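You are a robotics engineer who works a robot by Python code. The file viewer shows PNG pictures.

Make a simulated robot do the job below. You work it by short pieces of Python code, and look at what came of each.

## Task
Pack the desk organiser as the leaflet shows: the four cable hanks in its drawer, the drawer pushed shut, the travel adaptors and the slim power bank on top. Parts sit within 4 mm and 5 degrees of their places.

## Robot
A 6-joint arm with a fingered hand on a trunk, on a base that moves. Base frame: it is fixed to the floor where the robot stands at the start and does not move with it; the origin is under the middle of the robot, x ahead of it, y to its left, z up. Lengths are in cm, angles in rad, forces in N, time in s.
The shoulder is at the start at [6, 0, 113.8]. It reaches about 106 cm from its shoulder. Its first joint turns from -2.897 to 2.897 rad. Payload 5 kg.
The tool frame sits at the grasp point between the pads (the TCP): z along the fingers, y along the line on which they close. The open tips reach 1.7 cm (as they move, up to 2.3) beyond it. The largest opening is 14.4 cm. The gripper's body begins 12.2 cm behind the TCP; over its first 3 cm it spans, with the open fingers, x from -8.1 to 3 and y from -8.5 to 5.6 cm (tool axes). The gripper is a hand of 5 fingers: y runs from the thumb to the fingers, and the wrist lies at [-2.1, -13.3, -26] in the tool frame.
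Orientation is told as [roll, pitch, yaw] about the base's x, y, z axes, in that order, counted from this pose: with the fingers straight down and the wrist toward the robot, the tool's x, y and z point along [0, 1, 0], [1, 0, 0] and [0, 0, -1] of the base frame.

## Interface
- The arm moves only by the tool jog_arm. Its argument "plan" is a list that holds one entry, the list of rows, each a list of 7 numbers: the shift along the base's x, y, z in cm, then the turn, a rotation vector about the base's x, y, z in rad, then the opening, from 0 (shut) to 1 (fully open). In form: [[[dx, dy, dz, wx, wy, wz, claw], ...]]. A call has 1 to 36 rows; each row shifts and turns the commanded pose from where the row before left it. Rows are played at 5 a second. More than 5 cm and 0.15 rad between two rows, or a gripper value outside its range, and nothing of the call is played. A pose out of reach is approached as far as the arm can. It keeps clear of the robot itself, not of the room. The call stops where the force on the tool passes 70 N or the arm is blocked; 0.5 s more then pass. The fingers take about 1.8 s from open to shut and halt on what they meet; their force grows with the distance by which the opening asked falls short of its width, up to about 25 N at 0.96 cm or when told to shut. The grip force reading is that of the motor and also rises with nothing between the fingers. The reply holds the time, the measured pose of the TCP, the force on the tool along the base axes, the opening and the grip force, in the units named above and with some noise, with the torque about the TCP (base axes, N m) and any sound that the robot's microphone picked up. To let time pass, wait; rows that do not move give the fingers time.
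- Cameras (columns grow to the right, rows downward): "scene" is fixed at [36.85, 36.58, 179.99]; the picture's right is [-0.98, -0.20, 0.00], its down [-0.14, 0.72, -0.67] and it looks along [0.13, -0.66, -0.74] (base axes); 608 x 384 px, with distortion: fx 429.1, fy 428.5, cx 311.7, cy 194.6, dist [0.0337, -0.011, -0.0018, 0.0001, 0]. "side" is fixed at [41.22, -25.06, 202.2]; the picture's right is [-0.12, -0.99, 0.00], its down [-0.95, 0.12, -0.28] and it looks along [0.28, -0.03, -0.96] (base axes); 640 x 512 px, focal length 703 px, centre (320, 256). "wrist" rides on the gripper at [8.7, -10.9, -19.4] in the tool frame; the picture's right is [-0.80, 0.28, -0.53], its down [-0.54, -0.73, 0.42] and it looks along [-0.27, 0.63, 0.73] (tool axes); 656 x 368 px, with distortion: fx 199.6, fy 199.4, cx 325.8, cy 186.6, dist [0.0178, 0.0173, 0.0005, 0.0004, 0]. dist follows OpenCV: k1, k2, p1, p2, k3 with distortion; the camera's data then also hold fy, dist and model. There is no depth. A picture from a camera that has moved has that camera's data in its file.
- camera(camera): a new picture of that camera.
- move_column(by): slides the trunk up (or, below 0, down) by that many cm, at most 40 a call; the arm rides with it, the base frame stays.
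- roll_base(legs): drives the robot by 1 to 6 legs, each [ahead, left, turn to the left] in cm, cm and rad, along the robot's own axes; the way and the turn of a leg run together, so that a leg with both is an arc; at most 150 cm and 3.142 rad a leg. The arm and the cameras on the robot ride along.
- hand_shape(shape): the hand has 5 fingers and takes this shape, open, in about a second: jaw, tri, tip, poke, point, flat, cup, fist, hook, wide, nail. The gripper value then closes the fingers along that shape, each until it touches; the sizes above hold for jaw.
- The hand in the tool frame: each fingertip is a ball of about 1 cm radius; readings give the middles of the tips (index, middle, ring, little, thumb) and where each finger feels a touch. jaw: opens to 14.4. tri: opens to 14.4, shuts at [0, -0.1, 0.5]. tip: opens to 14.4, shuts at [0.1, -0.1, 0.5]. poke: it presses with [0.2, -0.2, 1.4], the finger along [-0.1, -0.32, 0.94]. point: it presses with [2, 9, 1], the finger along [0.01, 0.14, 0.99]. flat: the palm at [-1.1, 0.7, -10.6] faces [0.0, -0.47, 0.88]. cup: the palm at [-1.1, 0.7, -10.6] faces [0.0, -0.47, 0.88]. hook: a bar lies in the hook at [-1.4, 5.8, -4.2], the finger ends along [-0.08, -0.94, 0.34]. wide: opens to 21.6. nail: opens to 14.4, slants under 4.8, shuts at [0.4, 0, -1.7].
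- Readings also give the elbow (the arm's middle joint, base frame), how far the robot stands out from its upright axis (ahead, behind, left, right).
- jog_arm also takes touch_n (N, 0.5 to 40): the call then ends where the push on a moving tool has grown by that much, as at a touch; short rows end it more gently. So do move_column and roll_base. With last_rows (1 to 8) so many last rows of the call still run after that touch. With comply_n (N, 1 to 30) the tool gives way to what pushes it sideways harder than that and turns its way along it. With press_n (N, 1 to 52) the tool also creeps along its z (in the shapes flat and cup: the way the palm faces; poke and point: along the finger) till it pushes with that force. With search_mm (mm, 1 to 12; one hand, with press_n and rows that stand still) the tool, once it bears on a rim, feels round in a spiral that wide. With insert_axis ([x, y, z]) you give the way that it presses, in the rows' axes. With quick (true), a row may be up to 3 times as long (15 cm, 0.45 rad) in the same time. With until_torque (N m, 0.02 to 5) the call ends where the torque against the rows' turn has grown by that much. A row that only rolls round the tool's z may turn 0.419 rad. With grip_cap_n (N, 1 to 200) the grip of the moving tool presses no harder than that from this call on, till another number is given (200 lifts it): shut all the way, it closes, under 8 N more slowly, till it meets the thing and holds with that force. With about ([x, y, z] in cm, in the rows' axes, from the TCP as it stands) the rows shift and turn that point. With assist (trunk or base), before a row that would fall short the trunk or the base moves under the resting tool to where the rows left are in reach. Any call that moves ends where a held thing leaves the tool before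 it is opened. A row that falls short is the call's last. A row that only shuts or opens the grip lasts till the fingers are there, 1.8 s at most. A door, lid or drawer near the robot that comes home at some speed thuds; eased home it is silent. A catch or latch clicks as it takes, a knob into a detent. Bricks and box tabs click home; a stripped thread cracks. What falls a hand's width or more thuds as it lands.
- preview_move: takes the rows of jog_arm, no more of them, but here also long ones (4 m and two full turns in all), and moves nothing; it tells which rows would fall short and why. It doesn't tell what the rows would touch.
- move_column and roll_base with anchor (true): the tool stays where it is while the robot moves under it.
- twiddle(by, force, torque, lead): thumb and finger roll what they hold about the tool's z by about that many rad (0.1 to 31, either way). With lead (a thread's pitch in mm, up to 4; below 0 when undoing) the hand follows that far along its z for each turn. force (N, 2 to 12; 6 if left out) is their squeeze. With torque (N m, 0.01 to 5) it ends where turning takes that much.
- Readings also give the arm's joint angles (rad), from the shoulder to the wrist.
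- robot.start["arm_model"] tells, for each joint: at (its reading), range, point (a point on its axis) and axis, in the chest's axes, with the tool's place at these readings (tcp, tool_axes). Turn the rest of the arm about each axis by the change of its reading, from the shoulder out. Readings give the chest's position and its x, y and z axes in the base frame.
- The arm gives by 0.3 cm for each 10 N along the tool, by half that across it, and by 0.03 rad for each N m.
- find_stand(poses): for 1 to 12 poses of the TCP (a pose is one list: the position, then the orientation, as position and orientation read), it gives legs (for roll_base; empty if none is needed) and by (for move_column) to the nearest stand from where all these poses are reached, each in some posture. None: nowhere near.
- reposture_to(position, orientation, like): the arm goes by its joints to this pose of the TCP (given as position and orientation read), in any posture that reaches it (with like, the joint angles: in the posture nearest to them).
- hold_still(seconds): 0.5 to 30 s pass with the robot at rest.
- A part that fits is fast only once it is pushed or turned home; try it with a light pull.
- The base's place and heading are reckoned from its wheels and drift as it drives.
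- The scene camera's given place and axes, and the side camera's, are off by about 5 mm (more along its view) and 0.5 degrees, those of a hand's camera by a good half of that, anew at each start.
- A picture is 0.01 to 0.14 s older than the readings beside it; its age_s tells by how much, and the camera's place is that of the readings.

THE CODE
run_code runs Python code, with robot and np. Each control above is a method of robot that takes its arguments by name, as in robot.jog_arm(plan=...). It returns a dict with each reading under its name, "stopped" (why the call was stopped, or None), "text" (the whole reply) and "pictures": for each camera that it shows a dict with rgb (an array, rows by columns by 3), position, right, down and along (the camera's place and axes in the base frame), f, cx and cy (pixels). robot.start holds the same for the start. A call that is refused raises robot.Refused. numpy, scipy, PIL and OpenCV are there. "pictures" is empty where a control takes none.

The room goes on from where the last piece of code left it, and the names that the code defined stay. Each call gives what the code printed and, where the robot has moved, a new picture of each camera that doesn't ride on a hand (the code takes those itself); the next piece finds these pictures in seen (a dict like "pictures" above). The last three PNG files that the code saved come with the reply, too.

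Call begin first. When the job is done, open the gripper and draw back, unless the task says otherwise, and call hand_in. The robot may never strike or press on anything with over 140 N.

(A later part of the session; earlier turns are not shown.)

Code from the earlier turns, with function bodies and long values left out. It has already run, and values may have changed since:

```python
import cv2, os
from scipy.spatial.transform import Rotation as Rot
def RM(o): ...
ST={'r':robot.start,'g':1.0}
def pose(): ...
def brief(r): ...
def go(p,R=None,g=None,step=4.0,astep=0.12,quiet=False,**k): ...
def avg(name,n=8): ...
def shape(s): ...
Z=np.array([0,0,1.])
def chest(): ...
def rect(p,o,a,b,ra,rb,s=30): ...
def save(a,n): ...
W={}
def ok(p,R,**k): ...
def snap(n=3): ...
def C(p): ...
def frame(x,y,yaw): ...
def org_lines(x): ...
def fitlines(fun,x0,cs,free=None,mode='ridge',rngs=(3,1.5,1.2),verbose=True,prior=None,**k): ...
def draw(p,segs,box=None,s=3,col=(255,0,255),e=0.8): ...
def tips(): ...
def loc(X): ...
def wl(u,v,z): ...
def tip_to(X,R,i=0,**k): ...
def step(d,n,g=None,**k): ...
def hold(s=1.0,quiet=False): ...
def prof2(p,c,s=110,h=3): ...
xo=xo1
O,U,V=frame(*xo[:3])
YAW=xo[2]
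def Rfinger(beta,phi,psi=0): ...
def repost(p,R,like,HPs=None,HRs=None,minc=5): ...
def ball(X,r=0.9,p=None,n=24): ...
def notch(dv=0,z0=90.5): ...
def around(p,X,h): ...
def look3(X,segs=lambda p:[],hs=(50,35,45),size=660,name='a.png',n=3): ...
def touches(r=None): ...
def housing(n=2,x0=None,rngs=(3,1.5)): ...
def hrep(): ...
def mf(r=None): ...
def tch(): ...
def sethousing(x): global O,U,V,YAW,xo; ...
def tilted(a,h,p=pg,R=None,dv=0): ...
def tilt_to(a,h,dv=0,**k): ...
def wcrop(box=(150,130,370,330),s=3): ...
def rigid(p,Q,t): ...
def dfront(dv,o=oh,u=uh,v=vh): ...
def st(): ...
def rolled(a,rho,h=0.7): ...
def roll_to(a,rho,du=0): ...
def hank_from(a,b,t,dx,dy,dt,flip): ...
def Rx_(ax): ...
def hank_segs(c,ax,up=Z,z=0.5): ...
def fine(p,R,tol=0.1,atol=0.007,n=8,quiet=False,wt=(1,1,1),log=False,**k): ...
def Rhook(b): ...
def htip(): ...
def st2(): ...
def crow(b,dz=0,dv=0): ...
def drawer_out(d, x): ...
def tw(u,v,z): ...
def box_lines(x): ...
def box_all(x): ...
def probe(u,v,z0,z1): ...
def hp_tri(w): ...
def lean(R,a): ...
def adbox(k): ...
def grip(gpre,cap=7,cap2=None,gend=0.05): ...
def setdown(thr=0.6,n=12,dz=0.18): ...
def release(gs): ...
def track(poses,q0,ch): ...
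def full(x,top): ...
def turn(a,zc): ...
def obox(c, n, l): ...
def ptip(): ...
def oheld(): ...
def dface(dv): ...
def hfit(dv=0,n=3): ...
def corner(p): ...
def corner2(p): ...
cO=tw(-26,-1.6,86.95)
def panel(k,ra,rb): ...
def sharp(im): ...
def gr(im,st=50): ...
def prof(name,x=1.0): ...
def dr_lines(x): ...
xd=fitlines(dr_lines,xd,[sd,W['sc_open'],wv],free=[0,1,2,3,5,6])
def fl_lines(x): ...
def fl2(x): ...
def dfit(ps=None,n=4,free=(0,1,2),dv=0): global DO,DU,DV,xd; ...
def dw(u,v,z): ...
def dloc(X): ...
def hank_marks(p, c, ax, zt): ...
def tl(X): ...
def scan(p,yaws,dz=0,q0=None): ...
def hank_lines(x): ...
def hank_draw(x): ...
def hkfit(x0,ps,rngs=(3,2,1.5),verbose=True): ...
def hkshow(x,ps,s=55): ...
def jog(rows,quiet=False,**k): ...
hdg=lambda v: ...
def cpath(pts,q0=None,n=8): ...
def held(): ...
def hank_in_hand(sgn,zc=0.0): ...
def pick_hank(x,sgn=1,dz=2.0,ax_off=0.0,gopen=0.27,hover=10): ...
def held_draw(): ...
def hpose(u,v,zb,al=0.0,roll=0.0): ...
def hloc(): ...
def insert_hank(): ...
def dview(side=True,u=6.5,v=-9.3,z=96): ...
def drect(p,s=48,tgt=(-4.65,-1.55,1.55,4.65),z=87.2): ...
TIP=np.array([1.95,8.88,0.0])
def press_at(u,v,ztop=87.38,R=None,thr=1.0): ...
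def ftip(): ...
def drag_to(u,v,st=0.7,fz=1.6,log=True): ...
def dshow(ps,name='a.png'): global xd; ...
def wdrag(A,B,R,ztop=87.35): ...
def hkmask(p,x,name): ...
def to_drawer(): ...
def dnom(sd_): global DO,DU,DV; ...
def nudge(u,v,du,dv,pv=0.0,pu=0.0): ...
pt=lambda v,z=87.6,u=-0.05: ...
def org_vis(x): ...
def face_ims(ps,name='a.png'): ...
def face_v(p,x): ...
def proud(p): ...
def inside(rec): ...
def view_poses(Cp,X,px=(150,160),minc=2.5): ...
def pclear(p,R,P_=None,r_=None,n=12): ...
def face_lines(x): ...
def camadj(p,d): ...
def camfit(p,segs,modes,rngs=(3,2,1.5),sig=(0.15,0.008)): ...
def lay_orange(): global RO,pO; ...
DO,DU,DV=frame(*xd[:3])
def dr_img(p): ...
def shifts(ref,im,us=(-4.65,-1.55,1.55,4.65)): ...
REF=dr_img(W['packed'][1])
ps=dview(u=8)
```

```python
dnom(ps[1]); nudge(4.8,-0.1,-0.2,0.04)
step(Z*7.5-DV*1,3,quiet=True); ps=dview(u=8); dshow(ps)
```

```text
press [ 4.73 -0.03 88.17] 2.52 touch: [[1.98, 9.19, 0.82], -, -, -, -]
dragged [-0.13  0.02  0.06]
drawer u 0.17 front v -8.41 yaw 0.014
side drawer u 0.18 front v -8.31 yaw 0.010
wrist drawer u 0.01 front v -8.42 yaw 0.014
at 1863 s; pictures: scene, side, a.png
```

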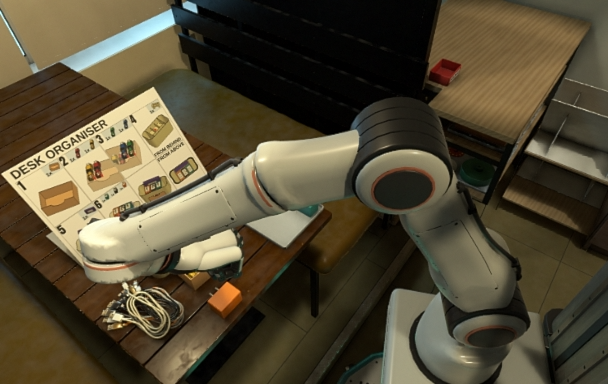

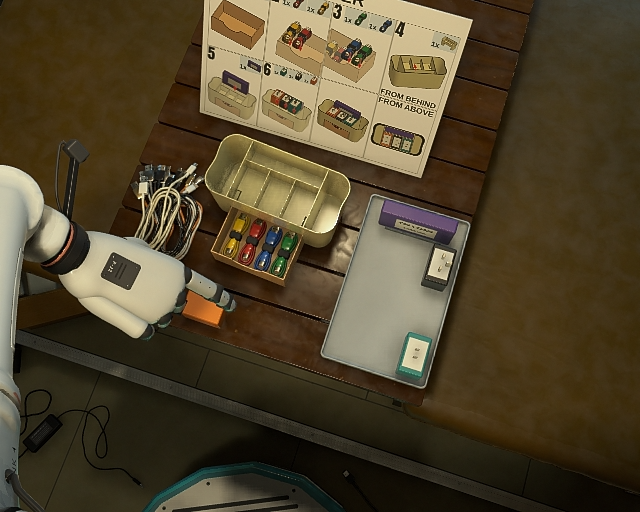

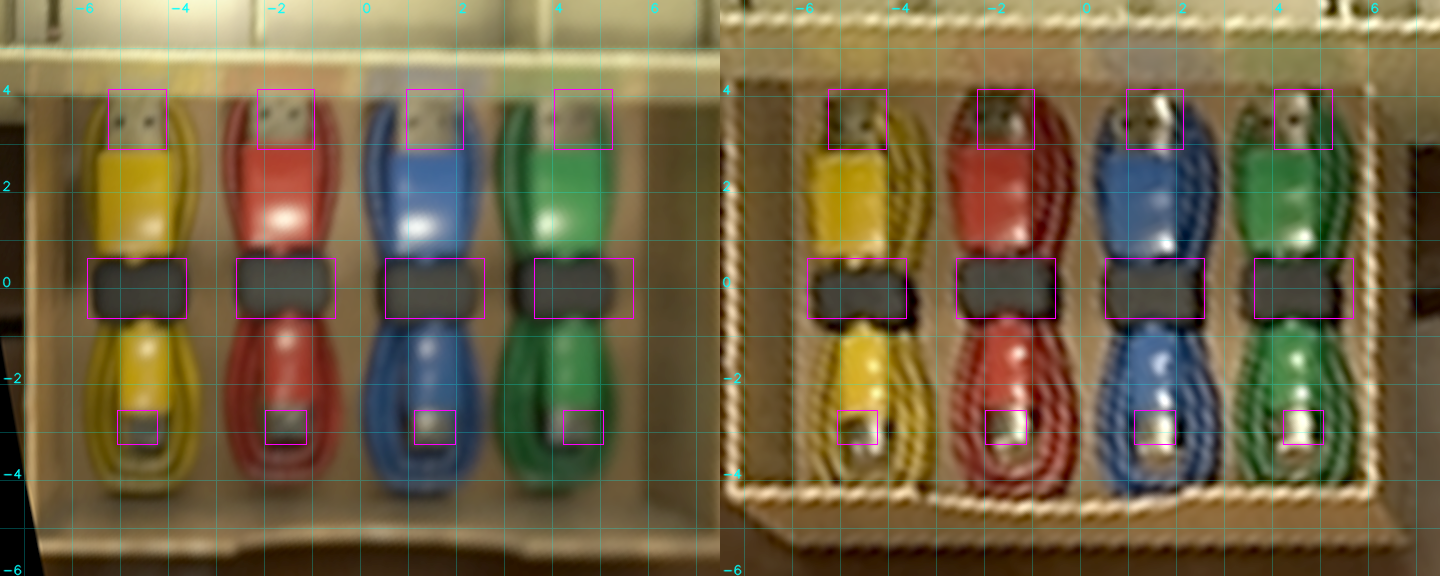

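```python
r=robot.move_column(by=-16,anchor=True); ST['r']=r; brief(r); print(r['joint angles'], chest())
```

```text
pos [ 67.14  -5.85 103.21] ori [-0.001, 0.001, -2.075] F [0.2, 0.3, -0.6] T [-0.02, 0.0, -0.02] w 13.64 gf 0.1 stop None
[-0.176, 0.276, 0.0, 1.496, -1.295, 2.236, 1.45] [ 12.25  -3.01 100.68]
at 1866 s; pictures: scene, side
```

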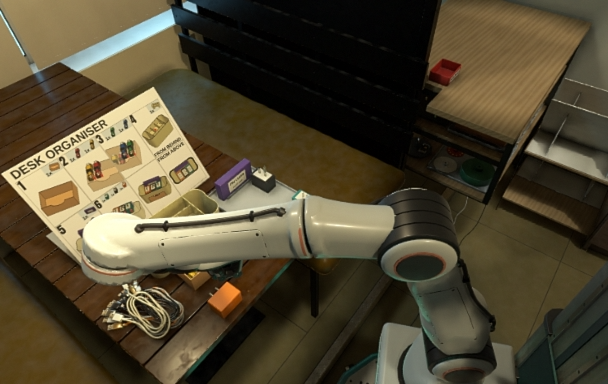

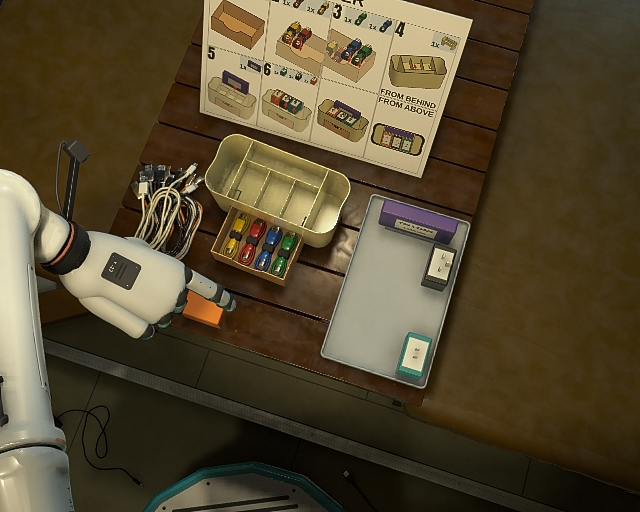

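```python
ps=dview(u=8); dshow(ps)
```

```text
drawer u 0.02 front v -8.30 yaw 0.013
side drawer u 0.18 front v -8.30 yaw 0.010
wrist drawer u -0.03 front v -8.30 yaw 0.014
at 1872 s; pictures: scene, side, a.png
```

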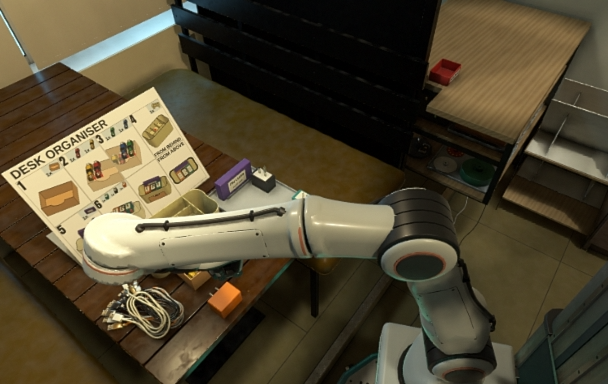

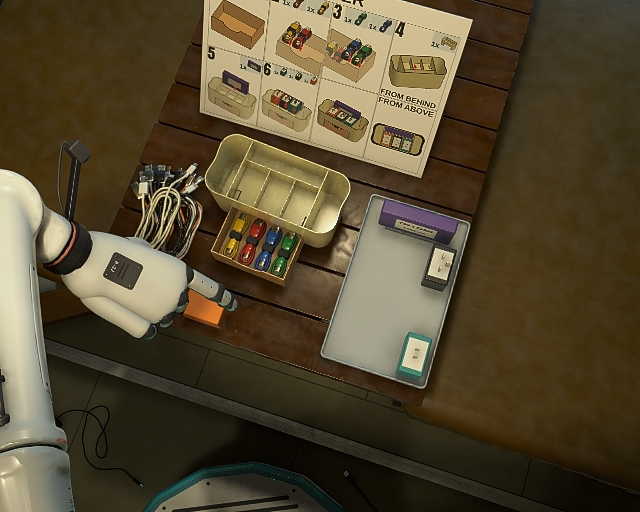

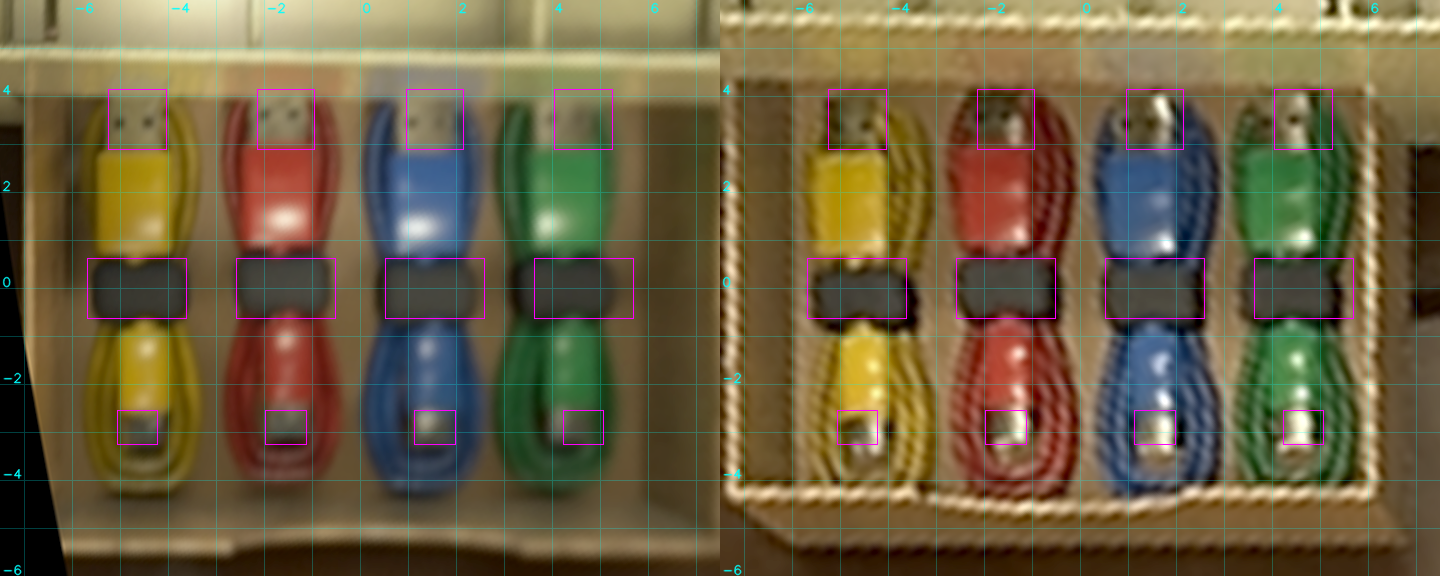

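```python
dnom(ps[1]); nudge(4.35,0,0.28,-0.03); step(Z*7.5-DV*1,3); ps=dview(u=8); dshow(ps)
```

```text
press [ 4.39 -0.08 88.22] 2.83 touch: [[1.99, 8.83, 0.76], -, -, -, -]
dragged [ 0.22  0.01 -0.04]
pos [ 77.45 -13.71  97.04] ori [0.002, 0.005, -2.073] F [-0.8, -1.1, -0.5] T [0.02, 0.0, 0.01] w 0.01 gf 0.0 stop None
drawer u 0.20 front v -8.37 yaw 0.013
side drawer u 0.21 front v -8.33 yaw 0.012
wrist drawer u 0.03 front v -8.38 yaw 0.012
at 1902 s; pictures: scene, side, a.png
```

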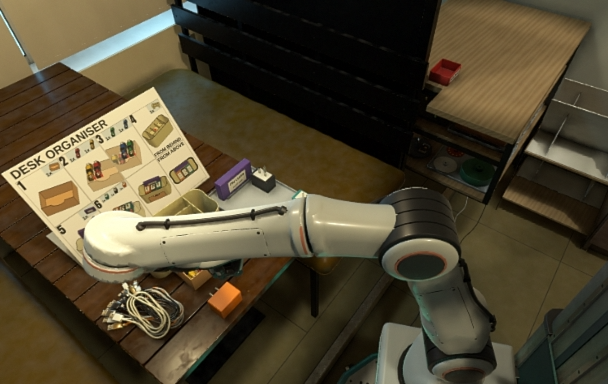

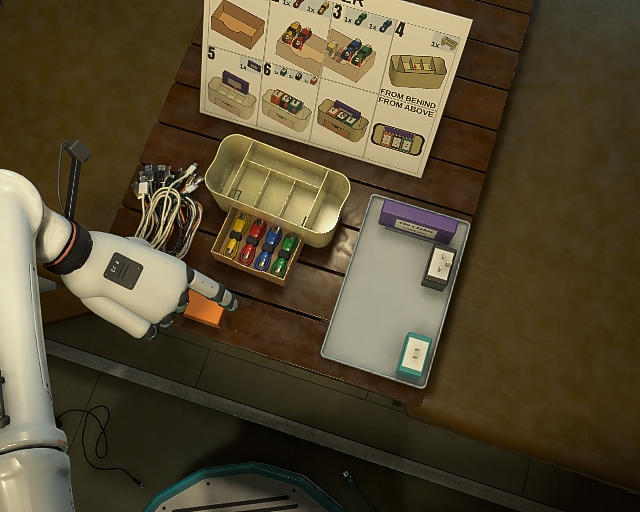

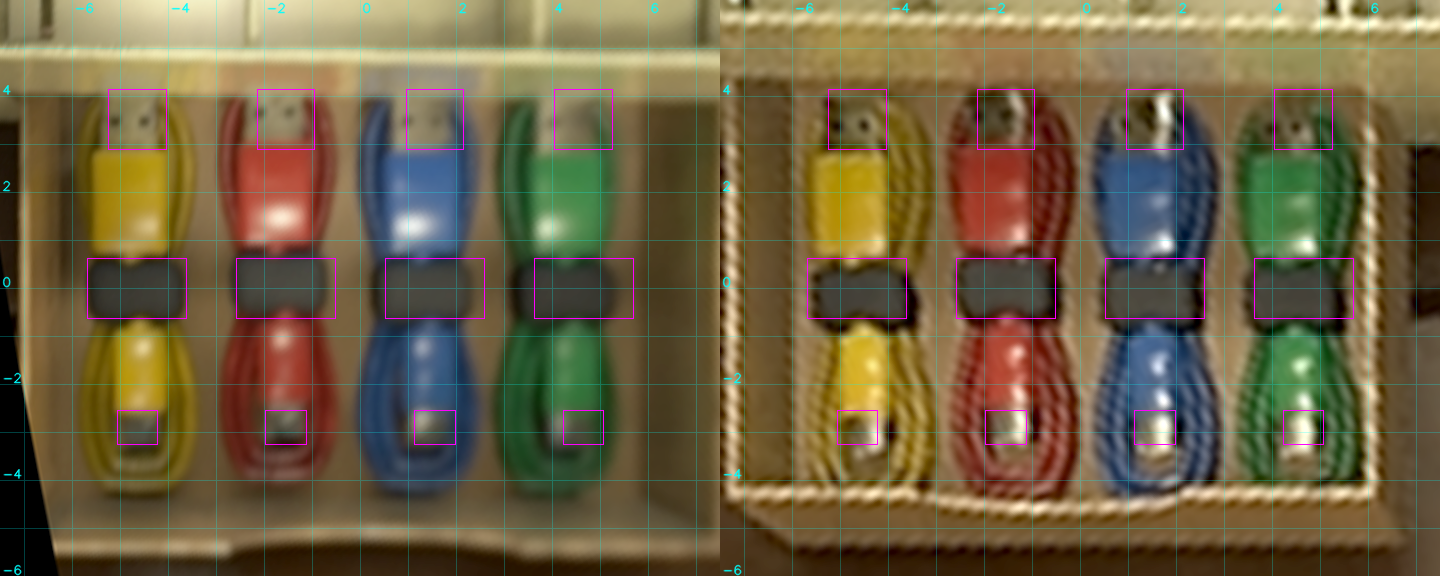

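```python
dnom(ps[1]); nudge(4.4,0,0.33,0.0); step(Z*7.5-DV*1,3); ps=dview(u=8); print(hfit()); dshow(ps)
```

```text
press [ 4.49 -0.   88.14] 2.07 touch: [[2.05, 8.82, 0.81], -, -, -, -]
dragged [0.29 0.06 0.09]
pos [ 77.75 -13.79  97.16] ori [0.003, 0.003, -2.07] F [-0.3, 0.2, 0.7] T [-0.01, 0.01, 0.0] w 0.0 gf 0.1 stop None
drawer u 0.21 front v -8.37 yaw 0.014
housing moved du 0.04 dv -0.02 dyaw 0.002
side drawer u 0.18 front v -8.32 yaw 0.011
wrist drawer u 0.03 front v -8.37 yaw 0.012
at 1924 s; pictures: scene, side, a.png
```

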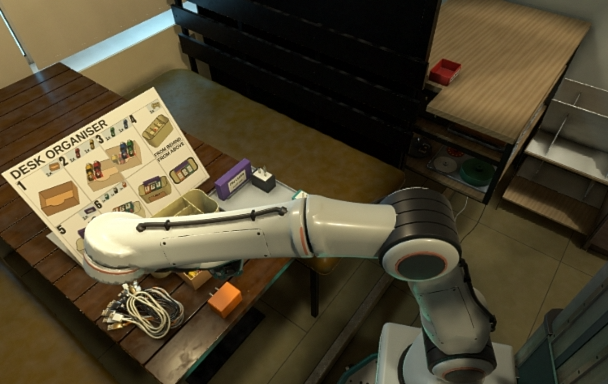

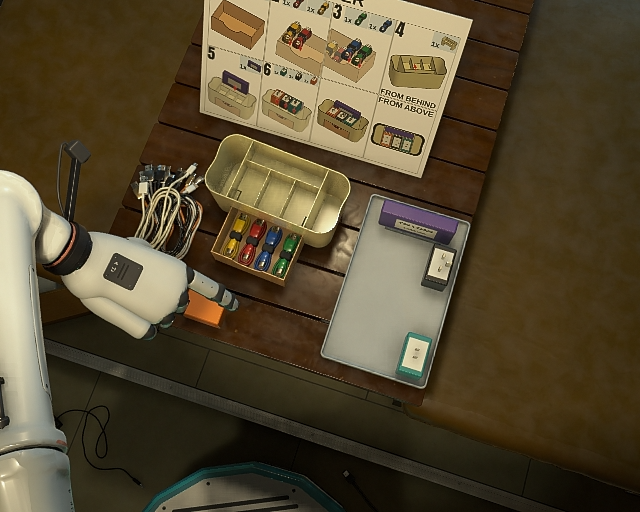

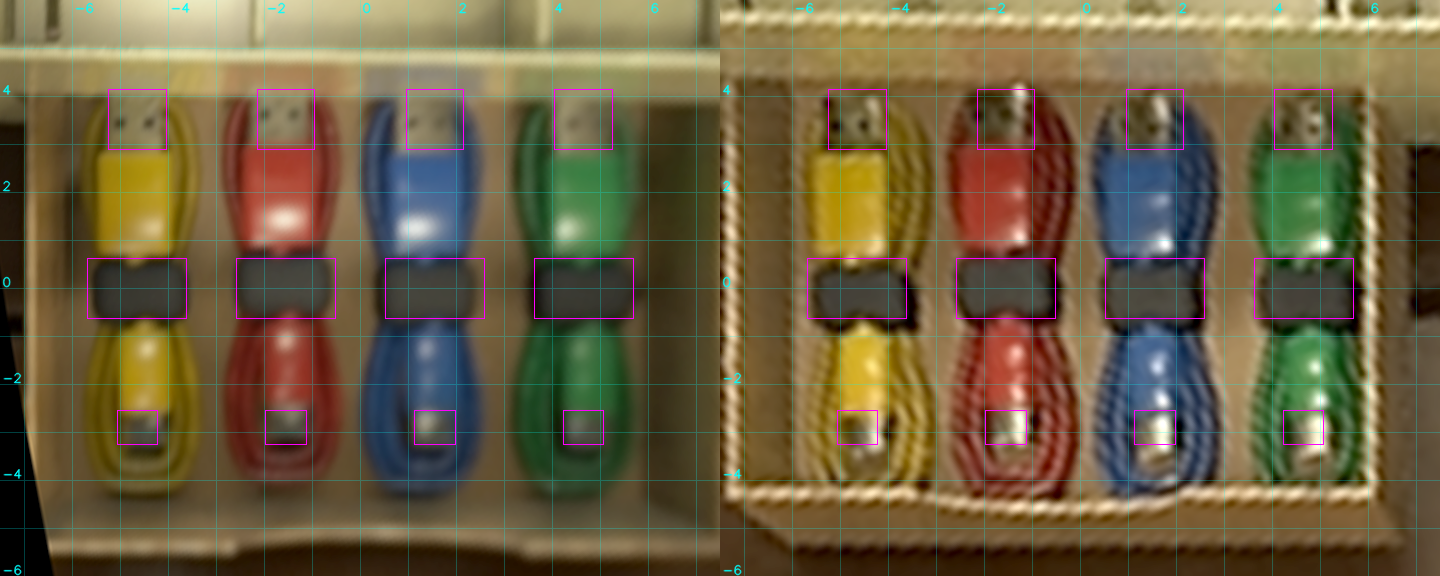

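```python
Ry=RM([0,0,YAW]); pt=lambda v,z=87.6,u=-0.05: wl(u,v,z)-Ry@TIP
print(TIP, YAW, loc(cO), loc(pt(-10.4)), np.array(ST['r']['fingertips']))
cpath([(pt(-10.4,100),Ry),(pt(-10.4),Ry),(pt(-1.3),Ry)])
```

```text
[1.95 8.88 0.  ] -0.5135040432395875 [ -3.98 -16.75  86.95] [  1.9  -19.28  87.6 ] [[ 1.96  8.88 -0.02]
 [-1.42 -0.98 -8.2 ]
 [-3.53 -1.39 -8.91]
 [-5.31 -1.34 -9.64]
 [ 2.5   4.41 -3.89]]
   [ 0.16 -0.32  0.    2.22 -0.55  0.77  0.37] min|q5| 0.77 err 0.00 jump 0.34
   [ 0.16 -0.16  0.    2.41 -0.76  0.4   0.81] min|q5| 0.40 err 0.00 jump 0.34
   [ 0.24  0.07  0.    2.16 -0.63  0.38  0.64] min|q5| 0.38 err 0.00 jump 0.34
at 1924 s; pictures: none, as the robot has not moved
```

```python
assert ok(pt(-10.4,100),Ry)
go(pt(-10.4,100),Ry,quiet=True); go(pt(-10.4,89.5),Ry,step=2.5,quiet=True); go(pt(-10.4),Ry,step=1,quiet=True); fine(pt(-10.4),Ry); hold(1.0,True); F0=mf()
tipl=lambda: loc(pose()[0]+pose()[1]@TIP)
for v in list(np.arange(-9.6,-1.7,0.8)):
    go(pt(v),Ry,step=0.25,quiet=True); hold(0.5,True); print(tipl(),(mf()-F0).round(1),tch())
print(hfit())
```

```text
fine: err [ 0.09  0.04 -0.01] [0.001, -0.0, -0.002] it 3
[ 0.05 -9.62 87.57] [ 0.2 -0.5  0.5] None
[-0.06 -8.78 87.6 ] [ 0.3 -0.4  0.2] touch: [[1.43, 9.97, -0.39], -, -, -, -]
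[ 0.05 -7.98 87.61] [-0.3 -0.6  0.4] None
[ 0.   -7.25 87.53] [ 0.1 -0.3  0.2] touch: [[1.51, 9.88, -0.45], -, -, -, -]
[-0.15 -6.4  87.67] [-0.1 -0.6  0.1] None
[-0.02 -5.51 87.65] [ 0.4 -0.7  0.4] None
[ 0.12 -4.83 87.46] [ 0.3 -0.4  0.3] touch: [[1.53, 9.88, -0.38], -, -, -, -]
[-0.34 -3.97 87.52] [ 0.8 -0.4  0.4] touch: [[1.54, 9.94, -0.38], -, -, -, -]
[ 0.05 -3.3  87.68] [-0.1 -0.5  0.7] None
[ 0.   -2.28 87.67] [ 0.2 -0.2  0.6] None
housing moved du 0.00 dv 0.00 dyaw 0.001
at 1948 s; pictures: scene, side
```

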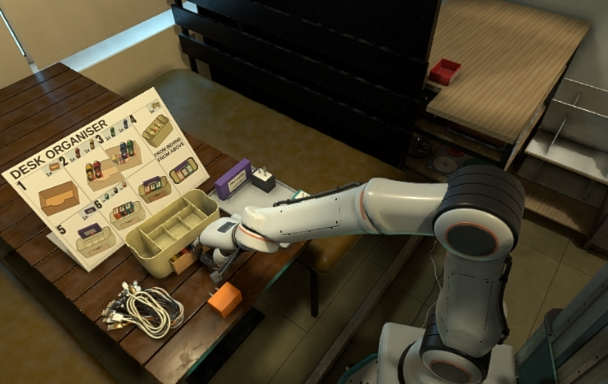

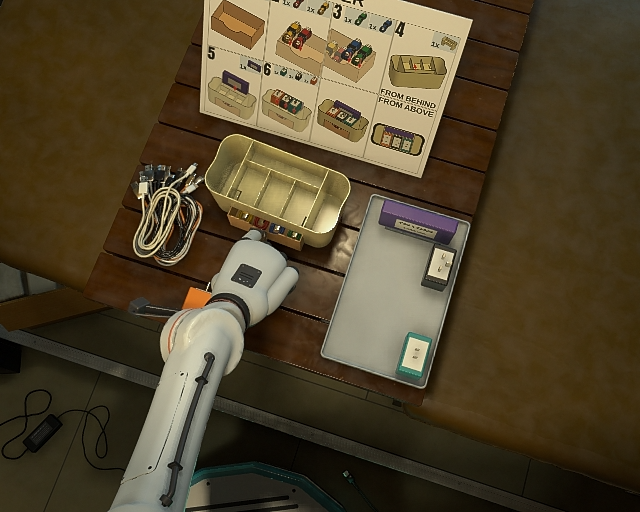

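```python
for v in [-1.9,-1.6]:
    go(pt(v),Ry,step=0.15,quiet=True); hold(0.5,True); print(tipl(),(mf()-F0).round(1),tch())
step(-V*3,4,quiet=True); step(Z*13,5,quiet=True)
go(wl(0,-18,104),Ry,quiet=True); hold(0.5,True)
print(hfit(n=6)); sd=C(avg('side',8)); print(proud(sd), face_v(sd,xo))
shape('tri'); print(np.array(ST['r']['fingertips']))
```

```text
[-0.15 -1.92 87.52] [ 0.3 -0.6  0.7] None
[-0.12 -1.66 87.59] [ 0.3 -0.3 -0.1] touch: [[1.44, 9.85, -0.34], -, -, -, -]
housing moved du 0.00 dv 0.01 dyaw 0.000
([np.float64(-0.64), np.float64(0.3)], np.float64(0.86)) [np.float64(-0.94), np.float64(-0.68)]
[[ 1.26  8.12  0.54]
 [-1.25  7.84  0.58]
 [-3.53 -1.12 -7.94]
 [-5.19 -1.35 -8.84]
 [ 0.11 -7.7   0.53]]
at 1956 s; pictures: scene, side
```

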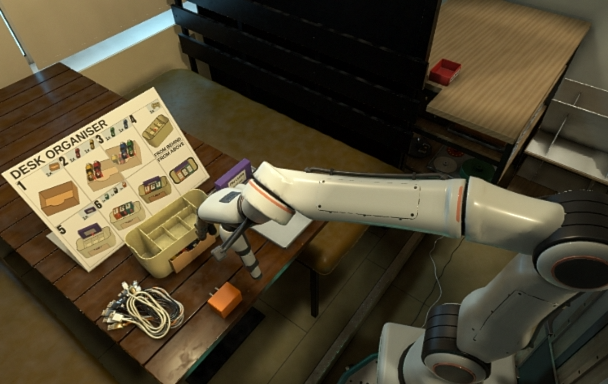

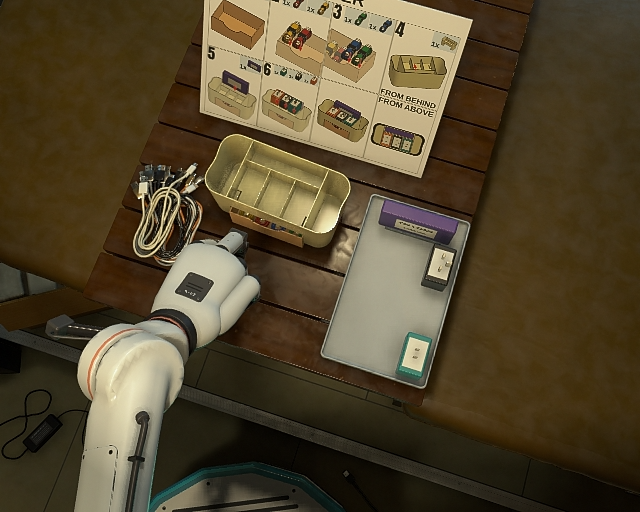

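```python
TH=np.array([0.11,-7.7,0.53]); IX=np.array([1.26,8.12,0.54]); MD=np.array([-1.25,7.84,0.58])
Rr=lambda rho: Rot.from_rotvec(U*rho).as_matrix()@RM([0,0,YAW])
pth=lambda v,z,rho,u=0.0: wl(u,v,z)-Rr(rho)@TH
def st3():
    p,R=pose(); t=np.array(ST['r']['fingertips']); return 'th %s ix %s md %s'%(loc(p+R@t[4]),loc(p+R@t[0]),loc(p+R@t[1]))
cpath([(pth(-2.8,100,0.55),Rr(0.55)),(pth(-2.8,88.3,0.55),Rr(0.55)),(pth(-1.5,88.3,0.3),Rr(0.3))])
assert ok(pth(-2.8,100,0.55),Rr(0.55))
go(pose()[0]+Z*3,quiet=True); go(pth(-2.8,100,0.55),Rr(0.55),quiet=True); go(pth(-2.8,90,0.55),Rr(0.55),step=2,quiet=True); go(pth(-2.8,88.3,0.55),Rr(0.55),step=0.8,quiet=True); fine(pth(-2.6,88.3,0.55),Rr(0.55)); hold(1.5,True); F0=mf(); print(st3(),F0,tch())
ps=look3(wl(0,3,90),hs=(120,60,80))
```

```text
[ 0.21  0.06  0.    2.01 -2.    0.35  1.95] min|q5| 0.33 err 0.00 jump 0.36
   [ 0.21  0.23  0.    2.12 -2.63  0.55  2.52] min|q5| 0.33 err 0.00 jump 0.36
   [ 0.25  0.32  0.    1.88 -1.57  0.25  1.6 ] min|q5| 0.25 err 0.00 jump 0.36
fine: err [0.03 0.04 0.07] [0.001, -0.0, -0.003] it 6
th [ 0.01 -3.23 88.27] ix [-1.16 10.9  96.65] md [ 1.27 11.01 96.55] [ 0.08  0.09 -0.08] None
at 1976 s; pictures: scene, side, a.png
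```

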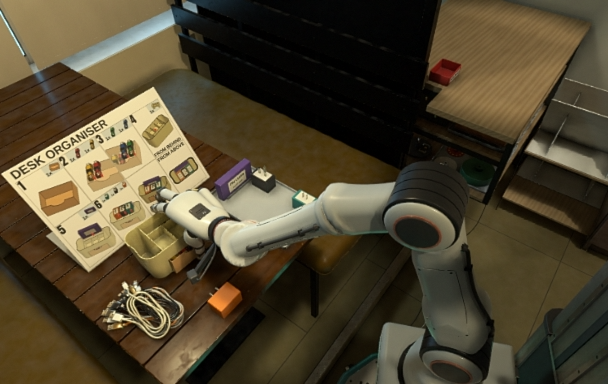

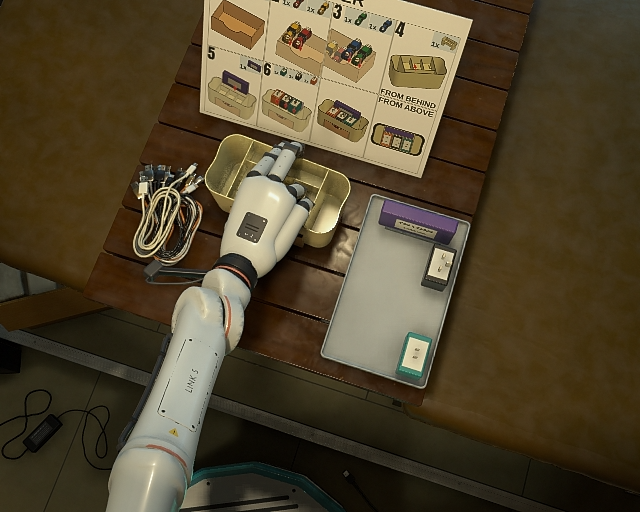

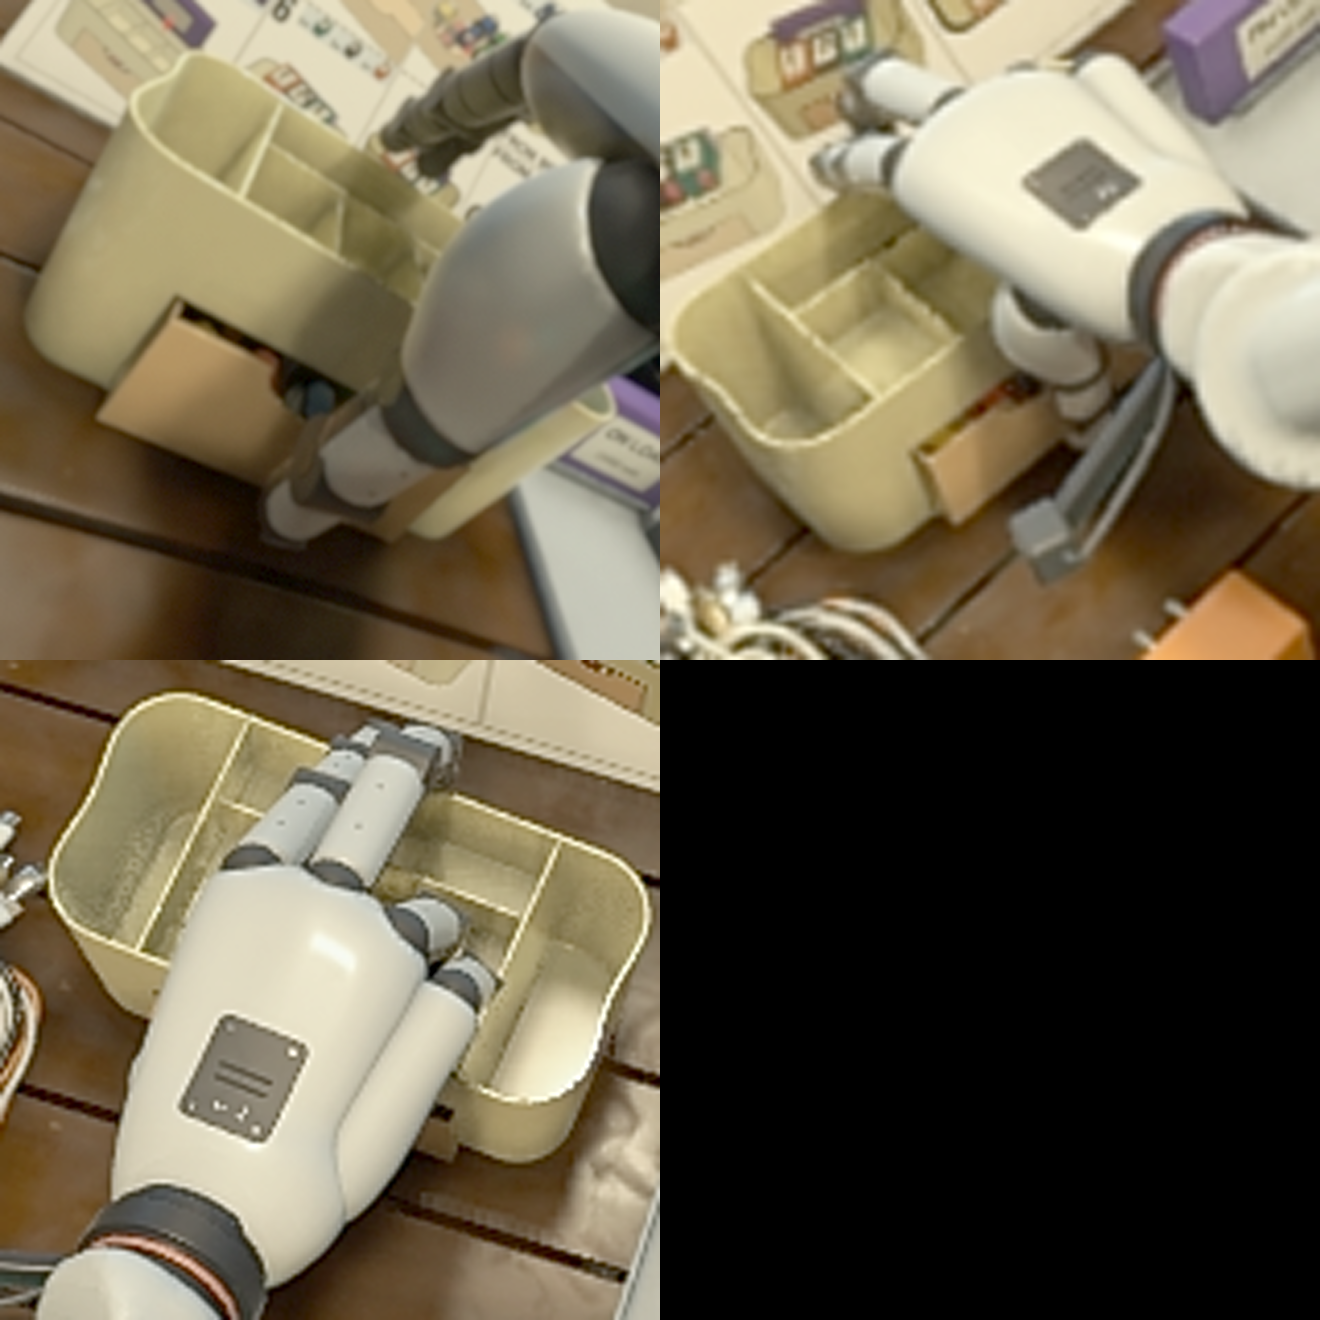

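```python
t=np.array(ST['r']['fingertips']); print(t); TH=t[4].copy(); IX=t[0].copy(); MD=t[1].copy()
def rimgap(v,z,rho):
    p=pth(v,z,rho); R=Rr(rho); out=[]
    for T in (IX,MD):
        c=loc(p+R@T); out.append((c[1].round(2),c[2].round(2)))
    return out
for rho in (0.5,0.45,0.4,0.35,0.3): print(rho,rimgap(-1.55,88.3,rho))
go(pth(-2.6,88.3,0.48),Rr(0.48),step=0.3,astep=0.02,quiet=True); hold(1,True); F0=mf(); print(st3(),tch())
for v in [-2.3,-2.05,-1.85,-1.7]:
    go(pth(v,88.3,0.48),Rr(0.48),step=0.12,quiet=True); hold(0.7,True); print(st3(),(mf()-F0).round(1),tch())
def dcrop(name='a.png',prev=None):
    w=C(snap(4)); im=draw(w,[],around(w,wl(-5,0,88),45),s=8,e=0.7); save(im if prev is None else np.hstack([prev,im]),name); return w,im
w1,im1=dcrop()
```

```text
[[ 1.26  8.12  0.54]
 [-1.17  8.16  0.69]
 [-3.48 -0.95 -7.89]
 [-5.08 -1.31 -8.87]
 [ 0.04 -8.31  0.3 ]]
0.5 [(np.float64(12.98), np.float64(95.97)), (np.float64(13.09), np.float64(95.85))]
0.45 [(np.float64(13.35), np.float64(95.23)), (np.float64(13.45), np.float64(95.11))]
0.4 [(np.float64(13.68), np.float64(94.48)), (np.float64(13.77), np.float64(94.35))]
0.35 [(np.float64(13.97), np.float64(93.71)), (np.float64(14.06), np.float64(93.58))]
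0.3 [(np.float64(14.22), np.float64(92.93)), (np.float64(14.3), np.float64(92.79))]
th [ 0.03 -2.57 88.31] ix [-1.14 12.09 95.74] md [ 1.29 12.18 95.63] None
th [ 0.07 -2.44 88.31] ix [-1.19 12.26 95.64] md [ 1.24 12.38 95.52] [-0.1 -0.1 -0.1] None
th [-0.1  -2.03 88.34] ix [-1.36 12.67 95.67] md [ 1.07 12.79 95.55] [-0.1 -0.4 -0.3] None
th [ 0.07 -1.77 88.17] ix [-1.11 12.91 95.57] md [ 1.32 13.   95.46] [ 0.2 -0.1 -0.1] None
th [-0.13 -1.76 88.17] ix [-1.31 12.91 95.57] md [ 1.12 13.01 95.46] [-0.1 -0.1  0. ] None
at 1992 s; pictures: scene, side, a.png
```

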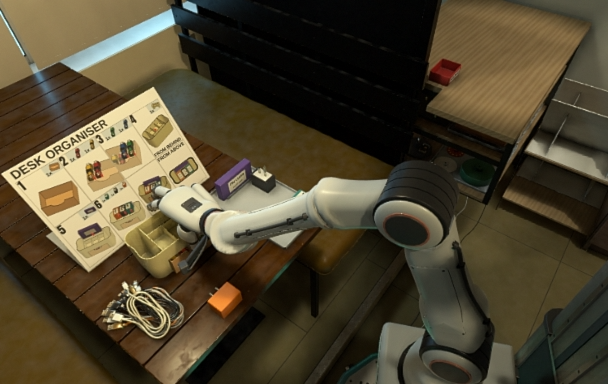

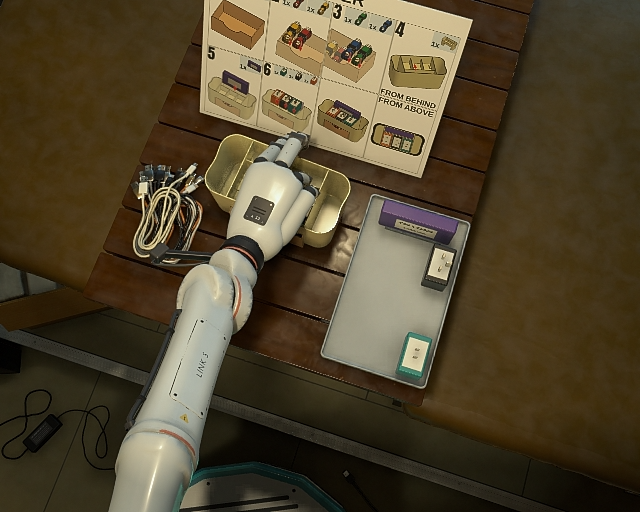

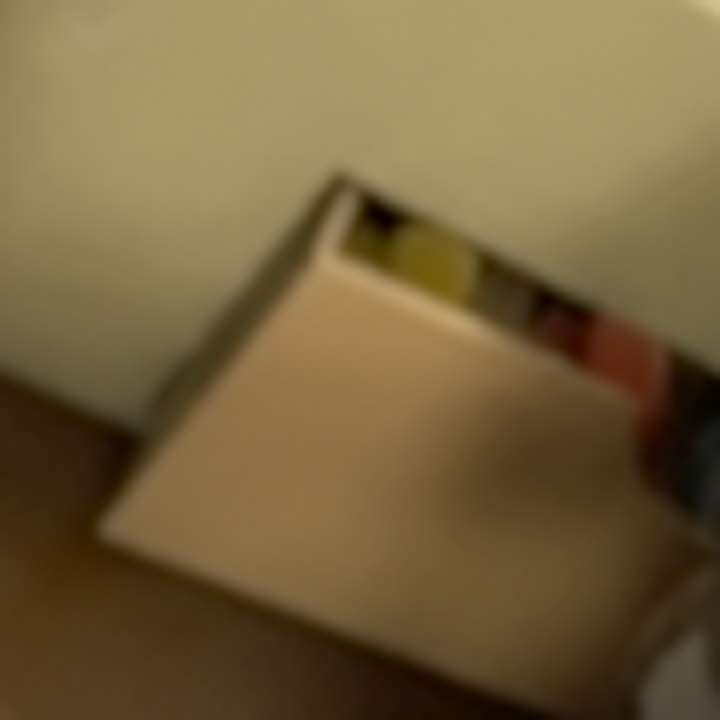

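```python
go(pth(-3.2,88.3,0.5),Rr(0.5),step=0.5,quiet=True)
jog([[0,0,0,0,0,0,0.9]],quiet=True,grip_cap_n=12); hold(1.0,True)
t=np.array(ST['r']['fingertips']); print(t); TH=t[4].copy(); IX=t[0].copy(); MD=t[1].copy()
for rho in (0.5,0.45,0.4,0.35): print(rho,rimgap(-1.3,88.3,rho))
go(pth(-2.1,88.3,0.52),Rr(0.52),step=0.3,astep=0.02,quiet=True); hold(1,True); F0=mf(); print(st3(),tch())
for v in [-1.8,-1.6,-1.45]:
    go(pth(v,88.3,0.52),Rr(0.52),step=0.1,quiet=True); hold(0.7,True); print(st3(),(mf()-F0).round(1),tch())
print(hfit()); w2,im2=dcrop(prev=im1)
```

```text
[[ 1.25  7.49  0.49]
 [-1.37  7.52  0.56]
 [-3.5  -0.97 -7.88]
 [-5.2  -1.02 -8.83]
 [-0.01 -7.63  0.43]]
0.5 [(np.float64(12.0), np.float64(95.5)), (np.float64(12.06), np.float64(95.45))]
0.45 [(np.float64(12.34), np.float64(94.82)), (np.float64(12.4), np.float64(94.77))]
0.4 [(np.float64(12.65), np.float64(94.13)), (np.float64(12.7), np.float64(94.08))]
0.35 [(np.float64(12.92), np.float64(93.43)), (np.float64(12.98), np.float64(93.37))]
th [-0.11 -2.19 88.33] ix [-1.24 11.   95.77] md [ 1.13 10.95 95.78] touch: [[1.24, 7.12, 1.39], [-1.16, 7.0, 1.21], -, -, -]
th [-0.31 -1.72 88.33] ix [-1.45 11.49 95.74] md [ 0.92 11.44 95.74] [-1.8 -0.7  0.3] touch: [[1.28, 7.09, 1.33], [-1.25, 7.07, 1.31], -, -, -]
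th [ 0.13 -1.51 88.25] ix [-1.19 11.71 95.71] md [ 1.25 11.61 95.78] [-2.8  0.2  1. ] touch: [[1.24, 7.08, 1.37], [-1.17, 7.01, 1.13], -, -, -]
th [ 0.02 -1.48 88.48] ix [-1.3  11.72 95.79] md [ 1.28 11.74 95.74] [-2.5 -0.2  1.7] touch: [[1.24, 7.01, 1.25], [-1.26, 6.97, 1.21], -, -, -]
housing moved du -0.18 dv 0.06 dyaw -0.011
at 2006 s; pictures: scene, side, a.png
```

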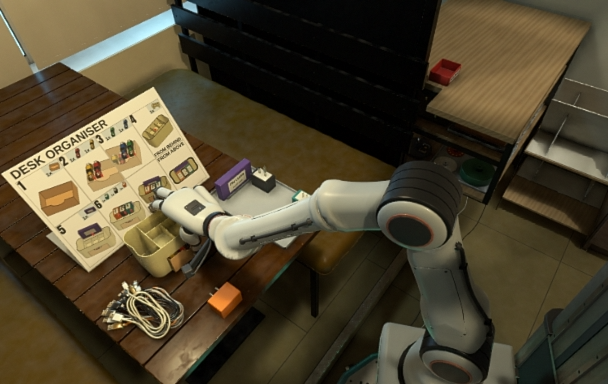

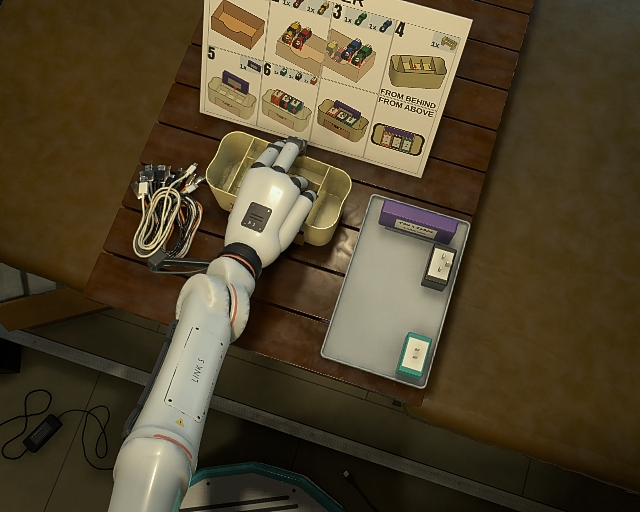

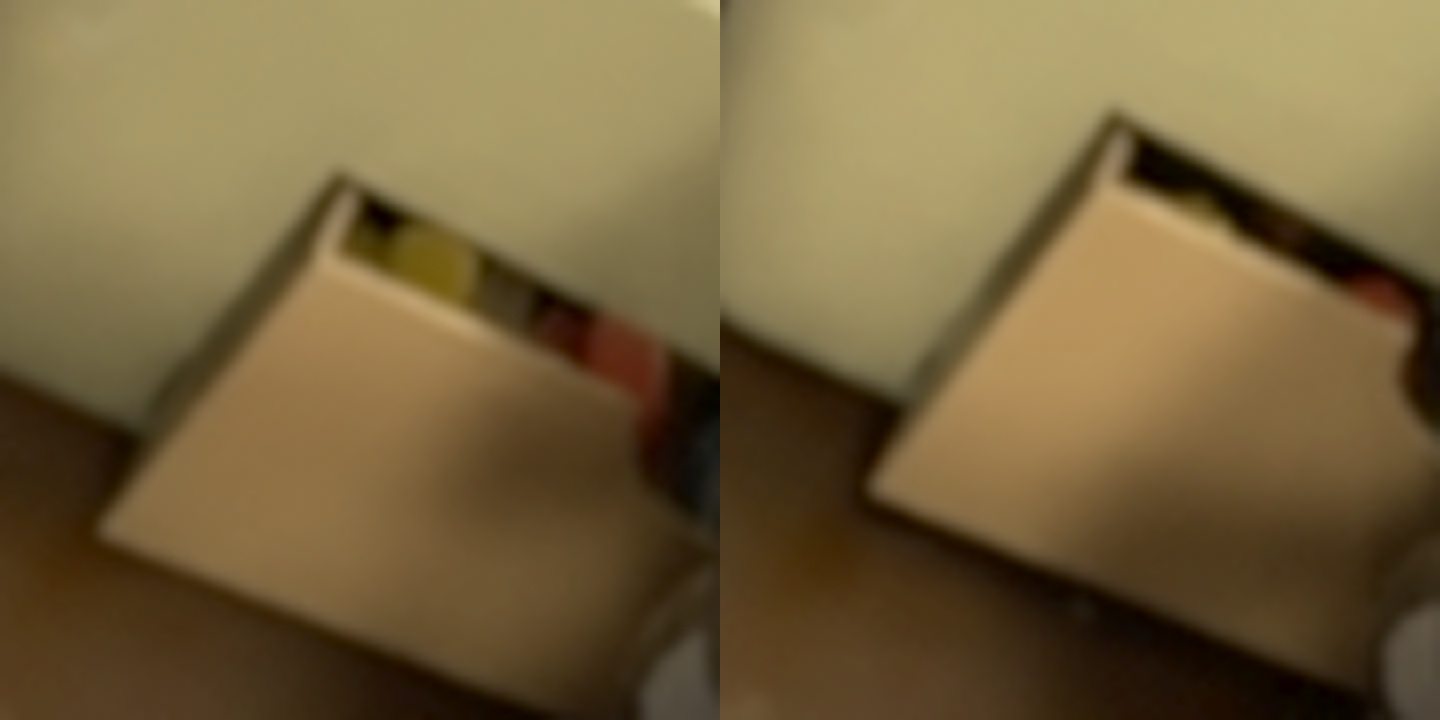

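```python
hold(1.5,True); print(mf(),F0,tch()); print(hfit(0.6,6)); print(st3())
sd=C(avg('side',6)); w=C(snap(4))
save(np.hstack([cv2.resize(draw(sd,org_lines(xo),around(sd,wl(0,4,92),90),s=4),(720,720)),cv2.resize(draw(w,org_lines(xo)+dface(0.5),around(w,wl(0,3,90),120),s=3),(720,720))]),'a.png')
```

```text
[-0.91 -0.95  5.35] [ 1.5  -0.91  4.09] touch: [[1.19, 7.05, 1.3], [-1.3, 7.04, 1.27], -, -, -]
housing moved du 0.03 dv 0.57 dyaw 0.004
th [ 0.16 -2.1  88.48] ix [-1.06 11.2  95.83] md [ 1.39 11.06 95.73]
at 2009 s; pictures: scene, side, a.png
```

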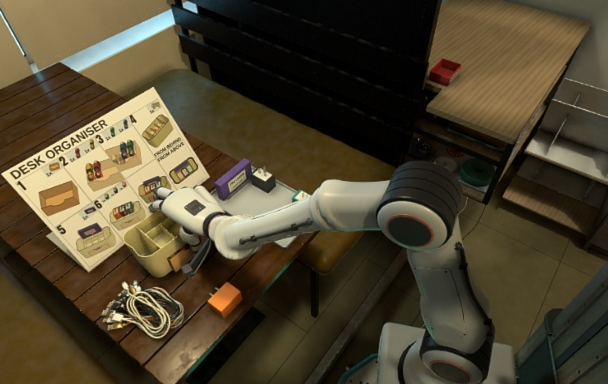

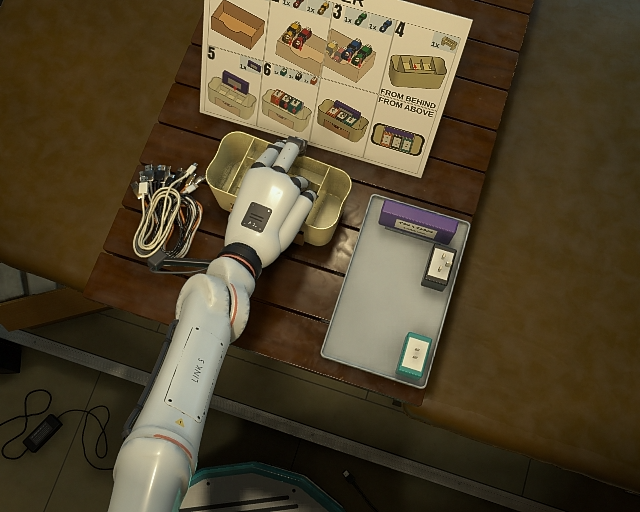

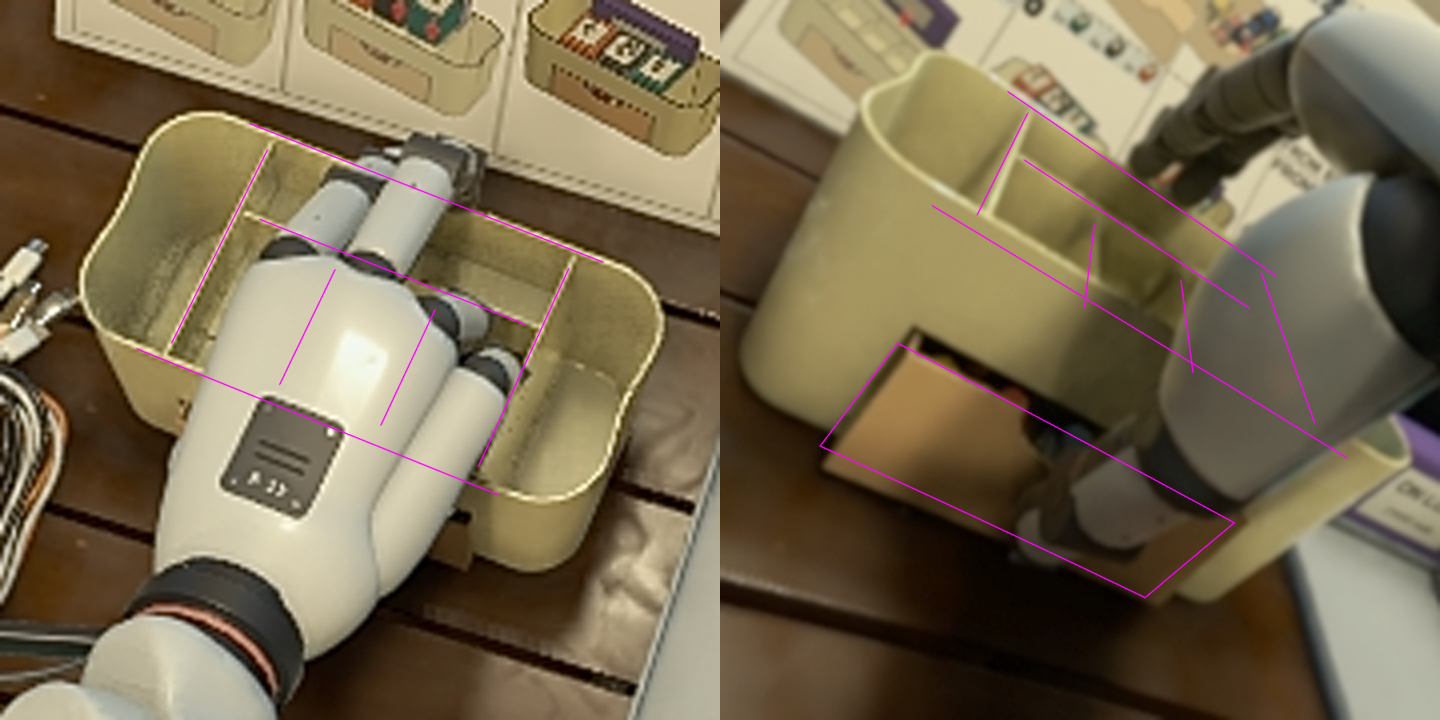

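```python
for i in range(5):
    step(-V*0.13+Z*0.02,2,quiet=True); hold(0.6,True); print(st3(),mf().round(1),tch() is not None)
print(hfit(-0.6,6))
sd=C(avg('side',6)); w=C(snap(4))
save(np.hstack([cv2.resize(draw(sd,org_lines(xo),around(sd,wl(0,4,92),90),s=4),(720,720)),cv2.resize(draw(w,org_lines(xo)+dface(0.5),around(w,wl(0,3,90),120),s=3),(720,720))]),'a.png')
```

```text
th [ 0.15 -2.15 88.5 ] ix [-1.13 11.11 95.8 ] md [ 1.4  11.15 95.77] [-0.4 -1.3  5.4] True
th [ 0.17 -2.23 88.49] ix [-1.12 11.03 95.78] md [ 1.35 10.81 95.83] [-0.6 -1.   5.7] True
th [ 0.16 -2.47 88.37] ix [-1.14 10.78 95.64] md [ 1.38 10.81 95.74] [-0.7 -0.5  5.2] True
th [ 0.19 -2.49 88.6 ] ix [-1.07 10.78 95.85] md [ 1.28 10.71 96.06] [-0.1  1.1  5.4] True
th [ 0.13 -2.55 88.56] ix [-1.11 10.68 95.91] md [ 1.23 10.62 95.79] [-0.1  2.4  5.7] True
housing moved du 0.11 dv -0.54 dyaw 0.007
at 2016 s; pictures: scene, side, a.png
```

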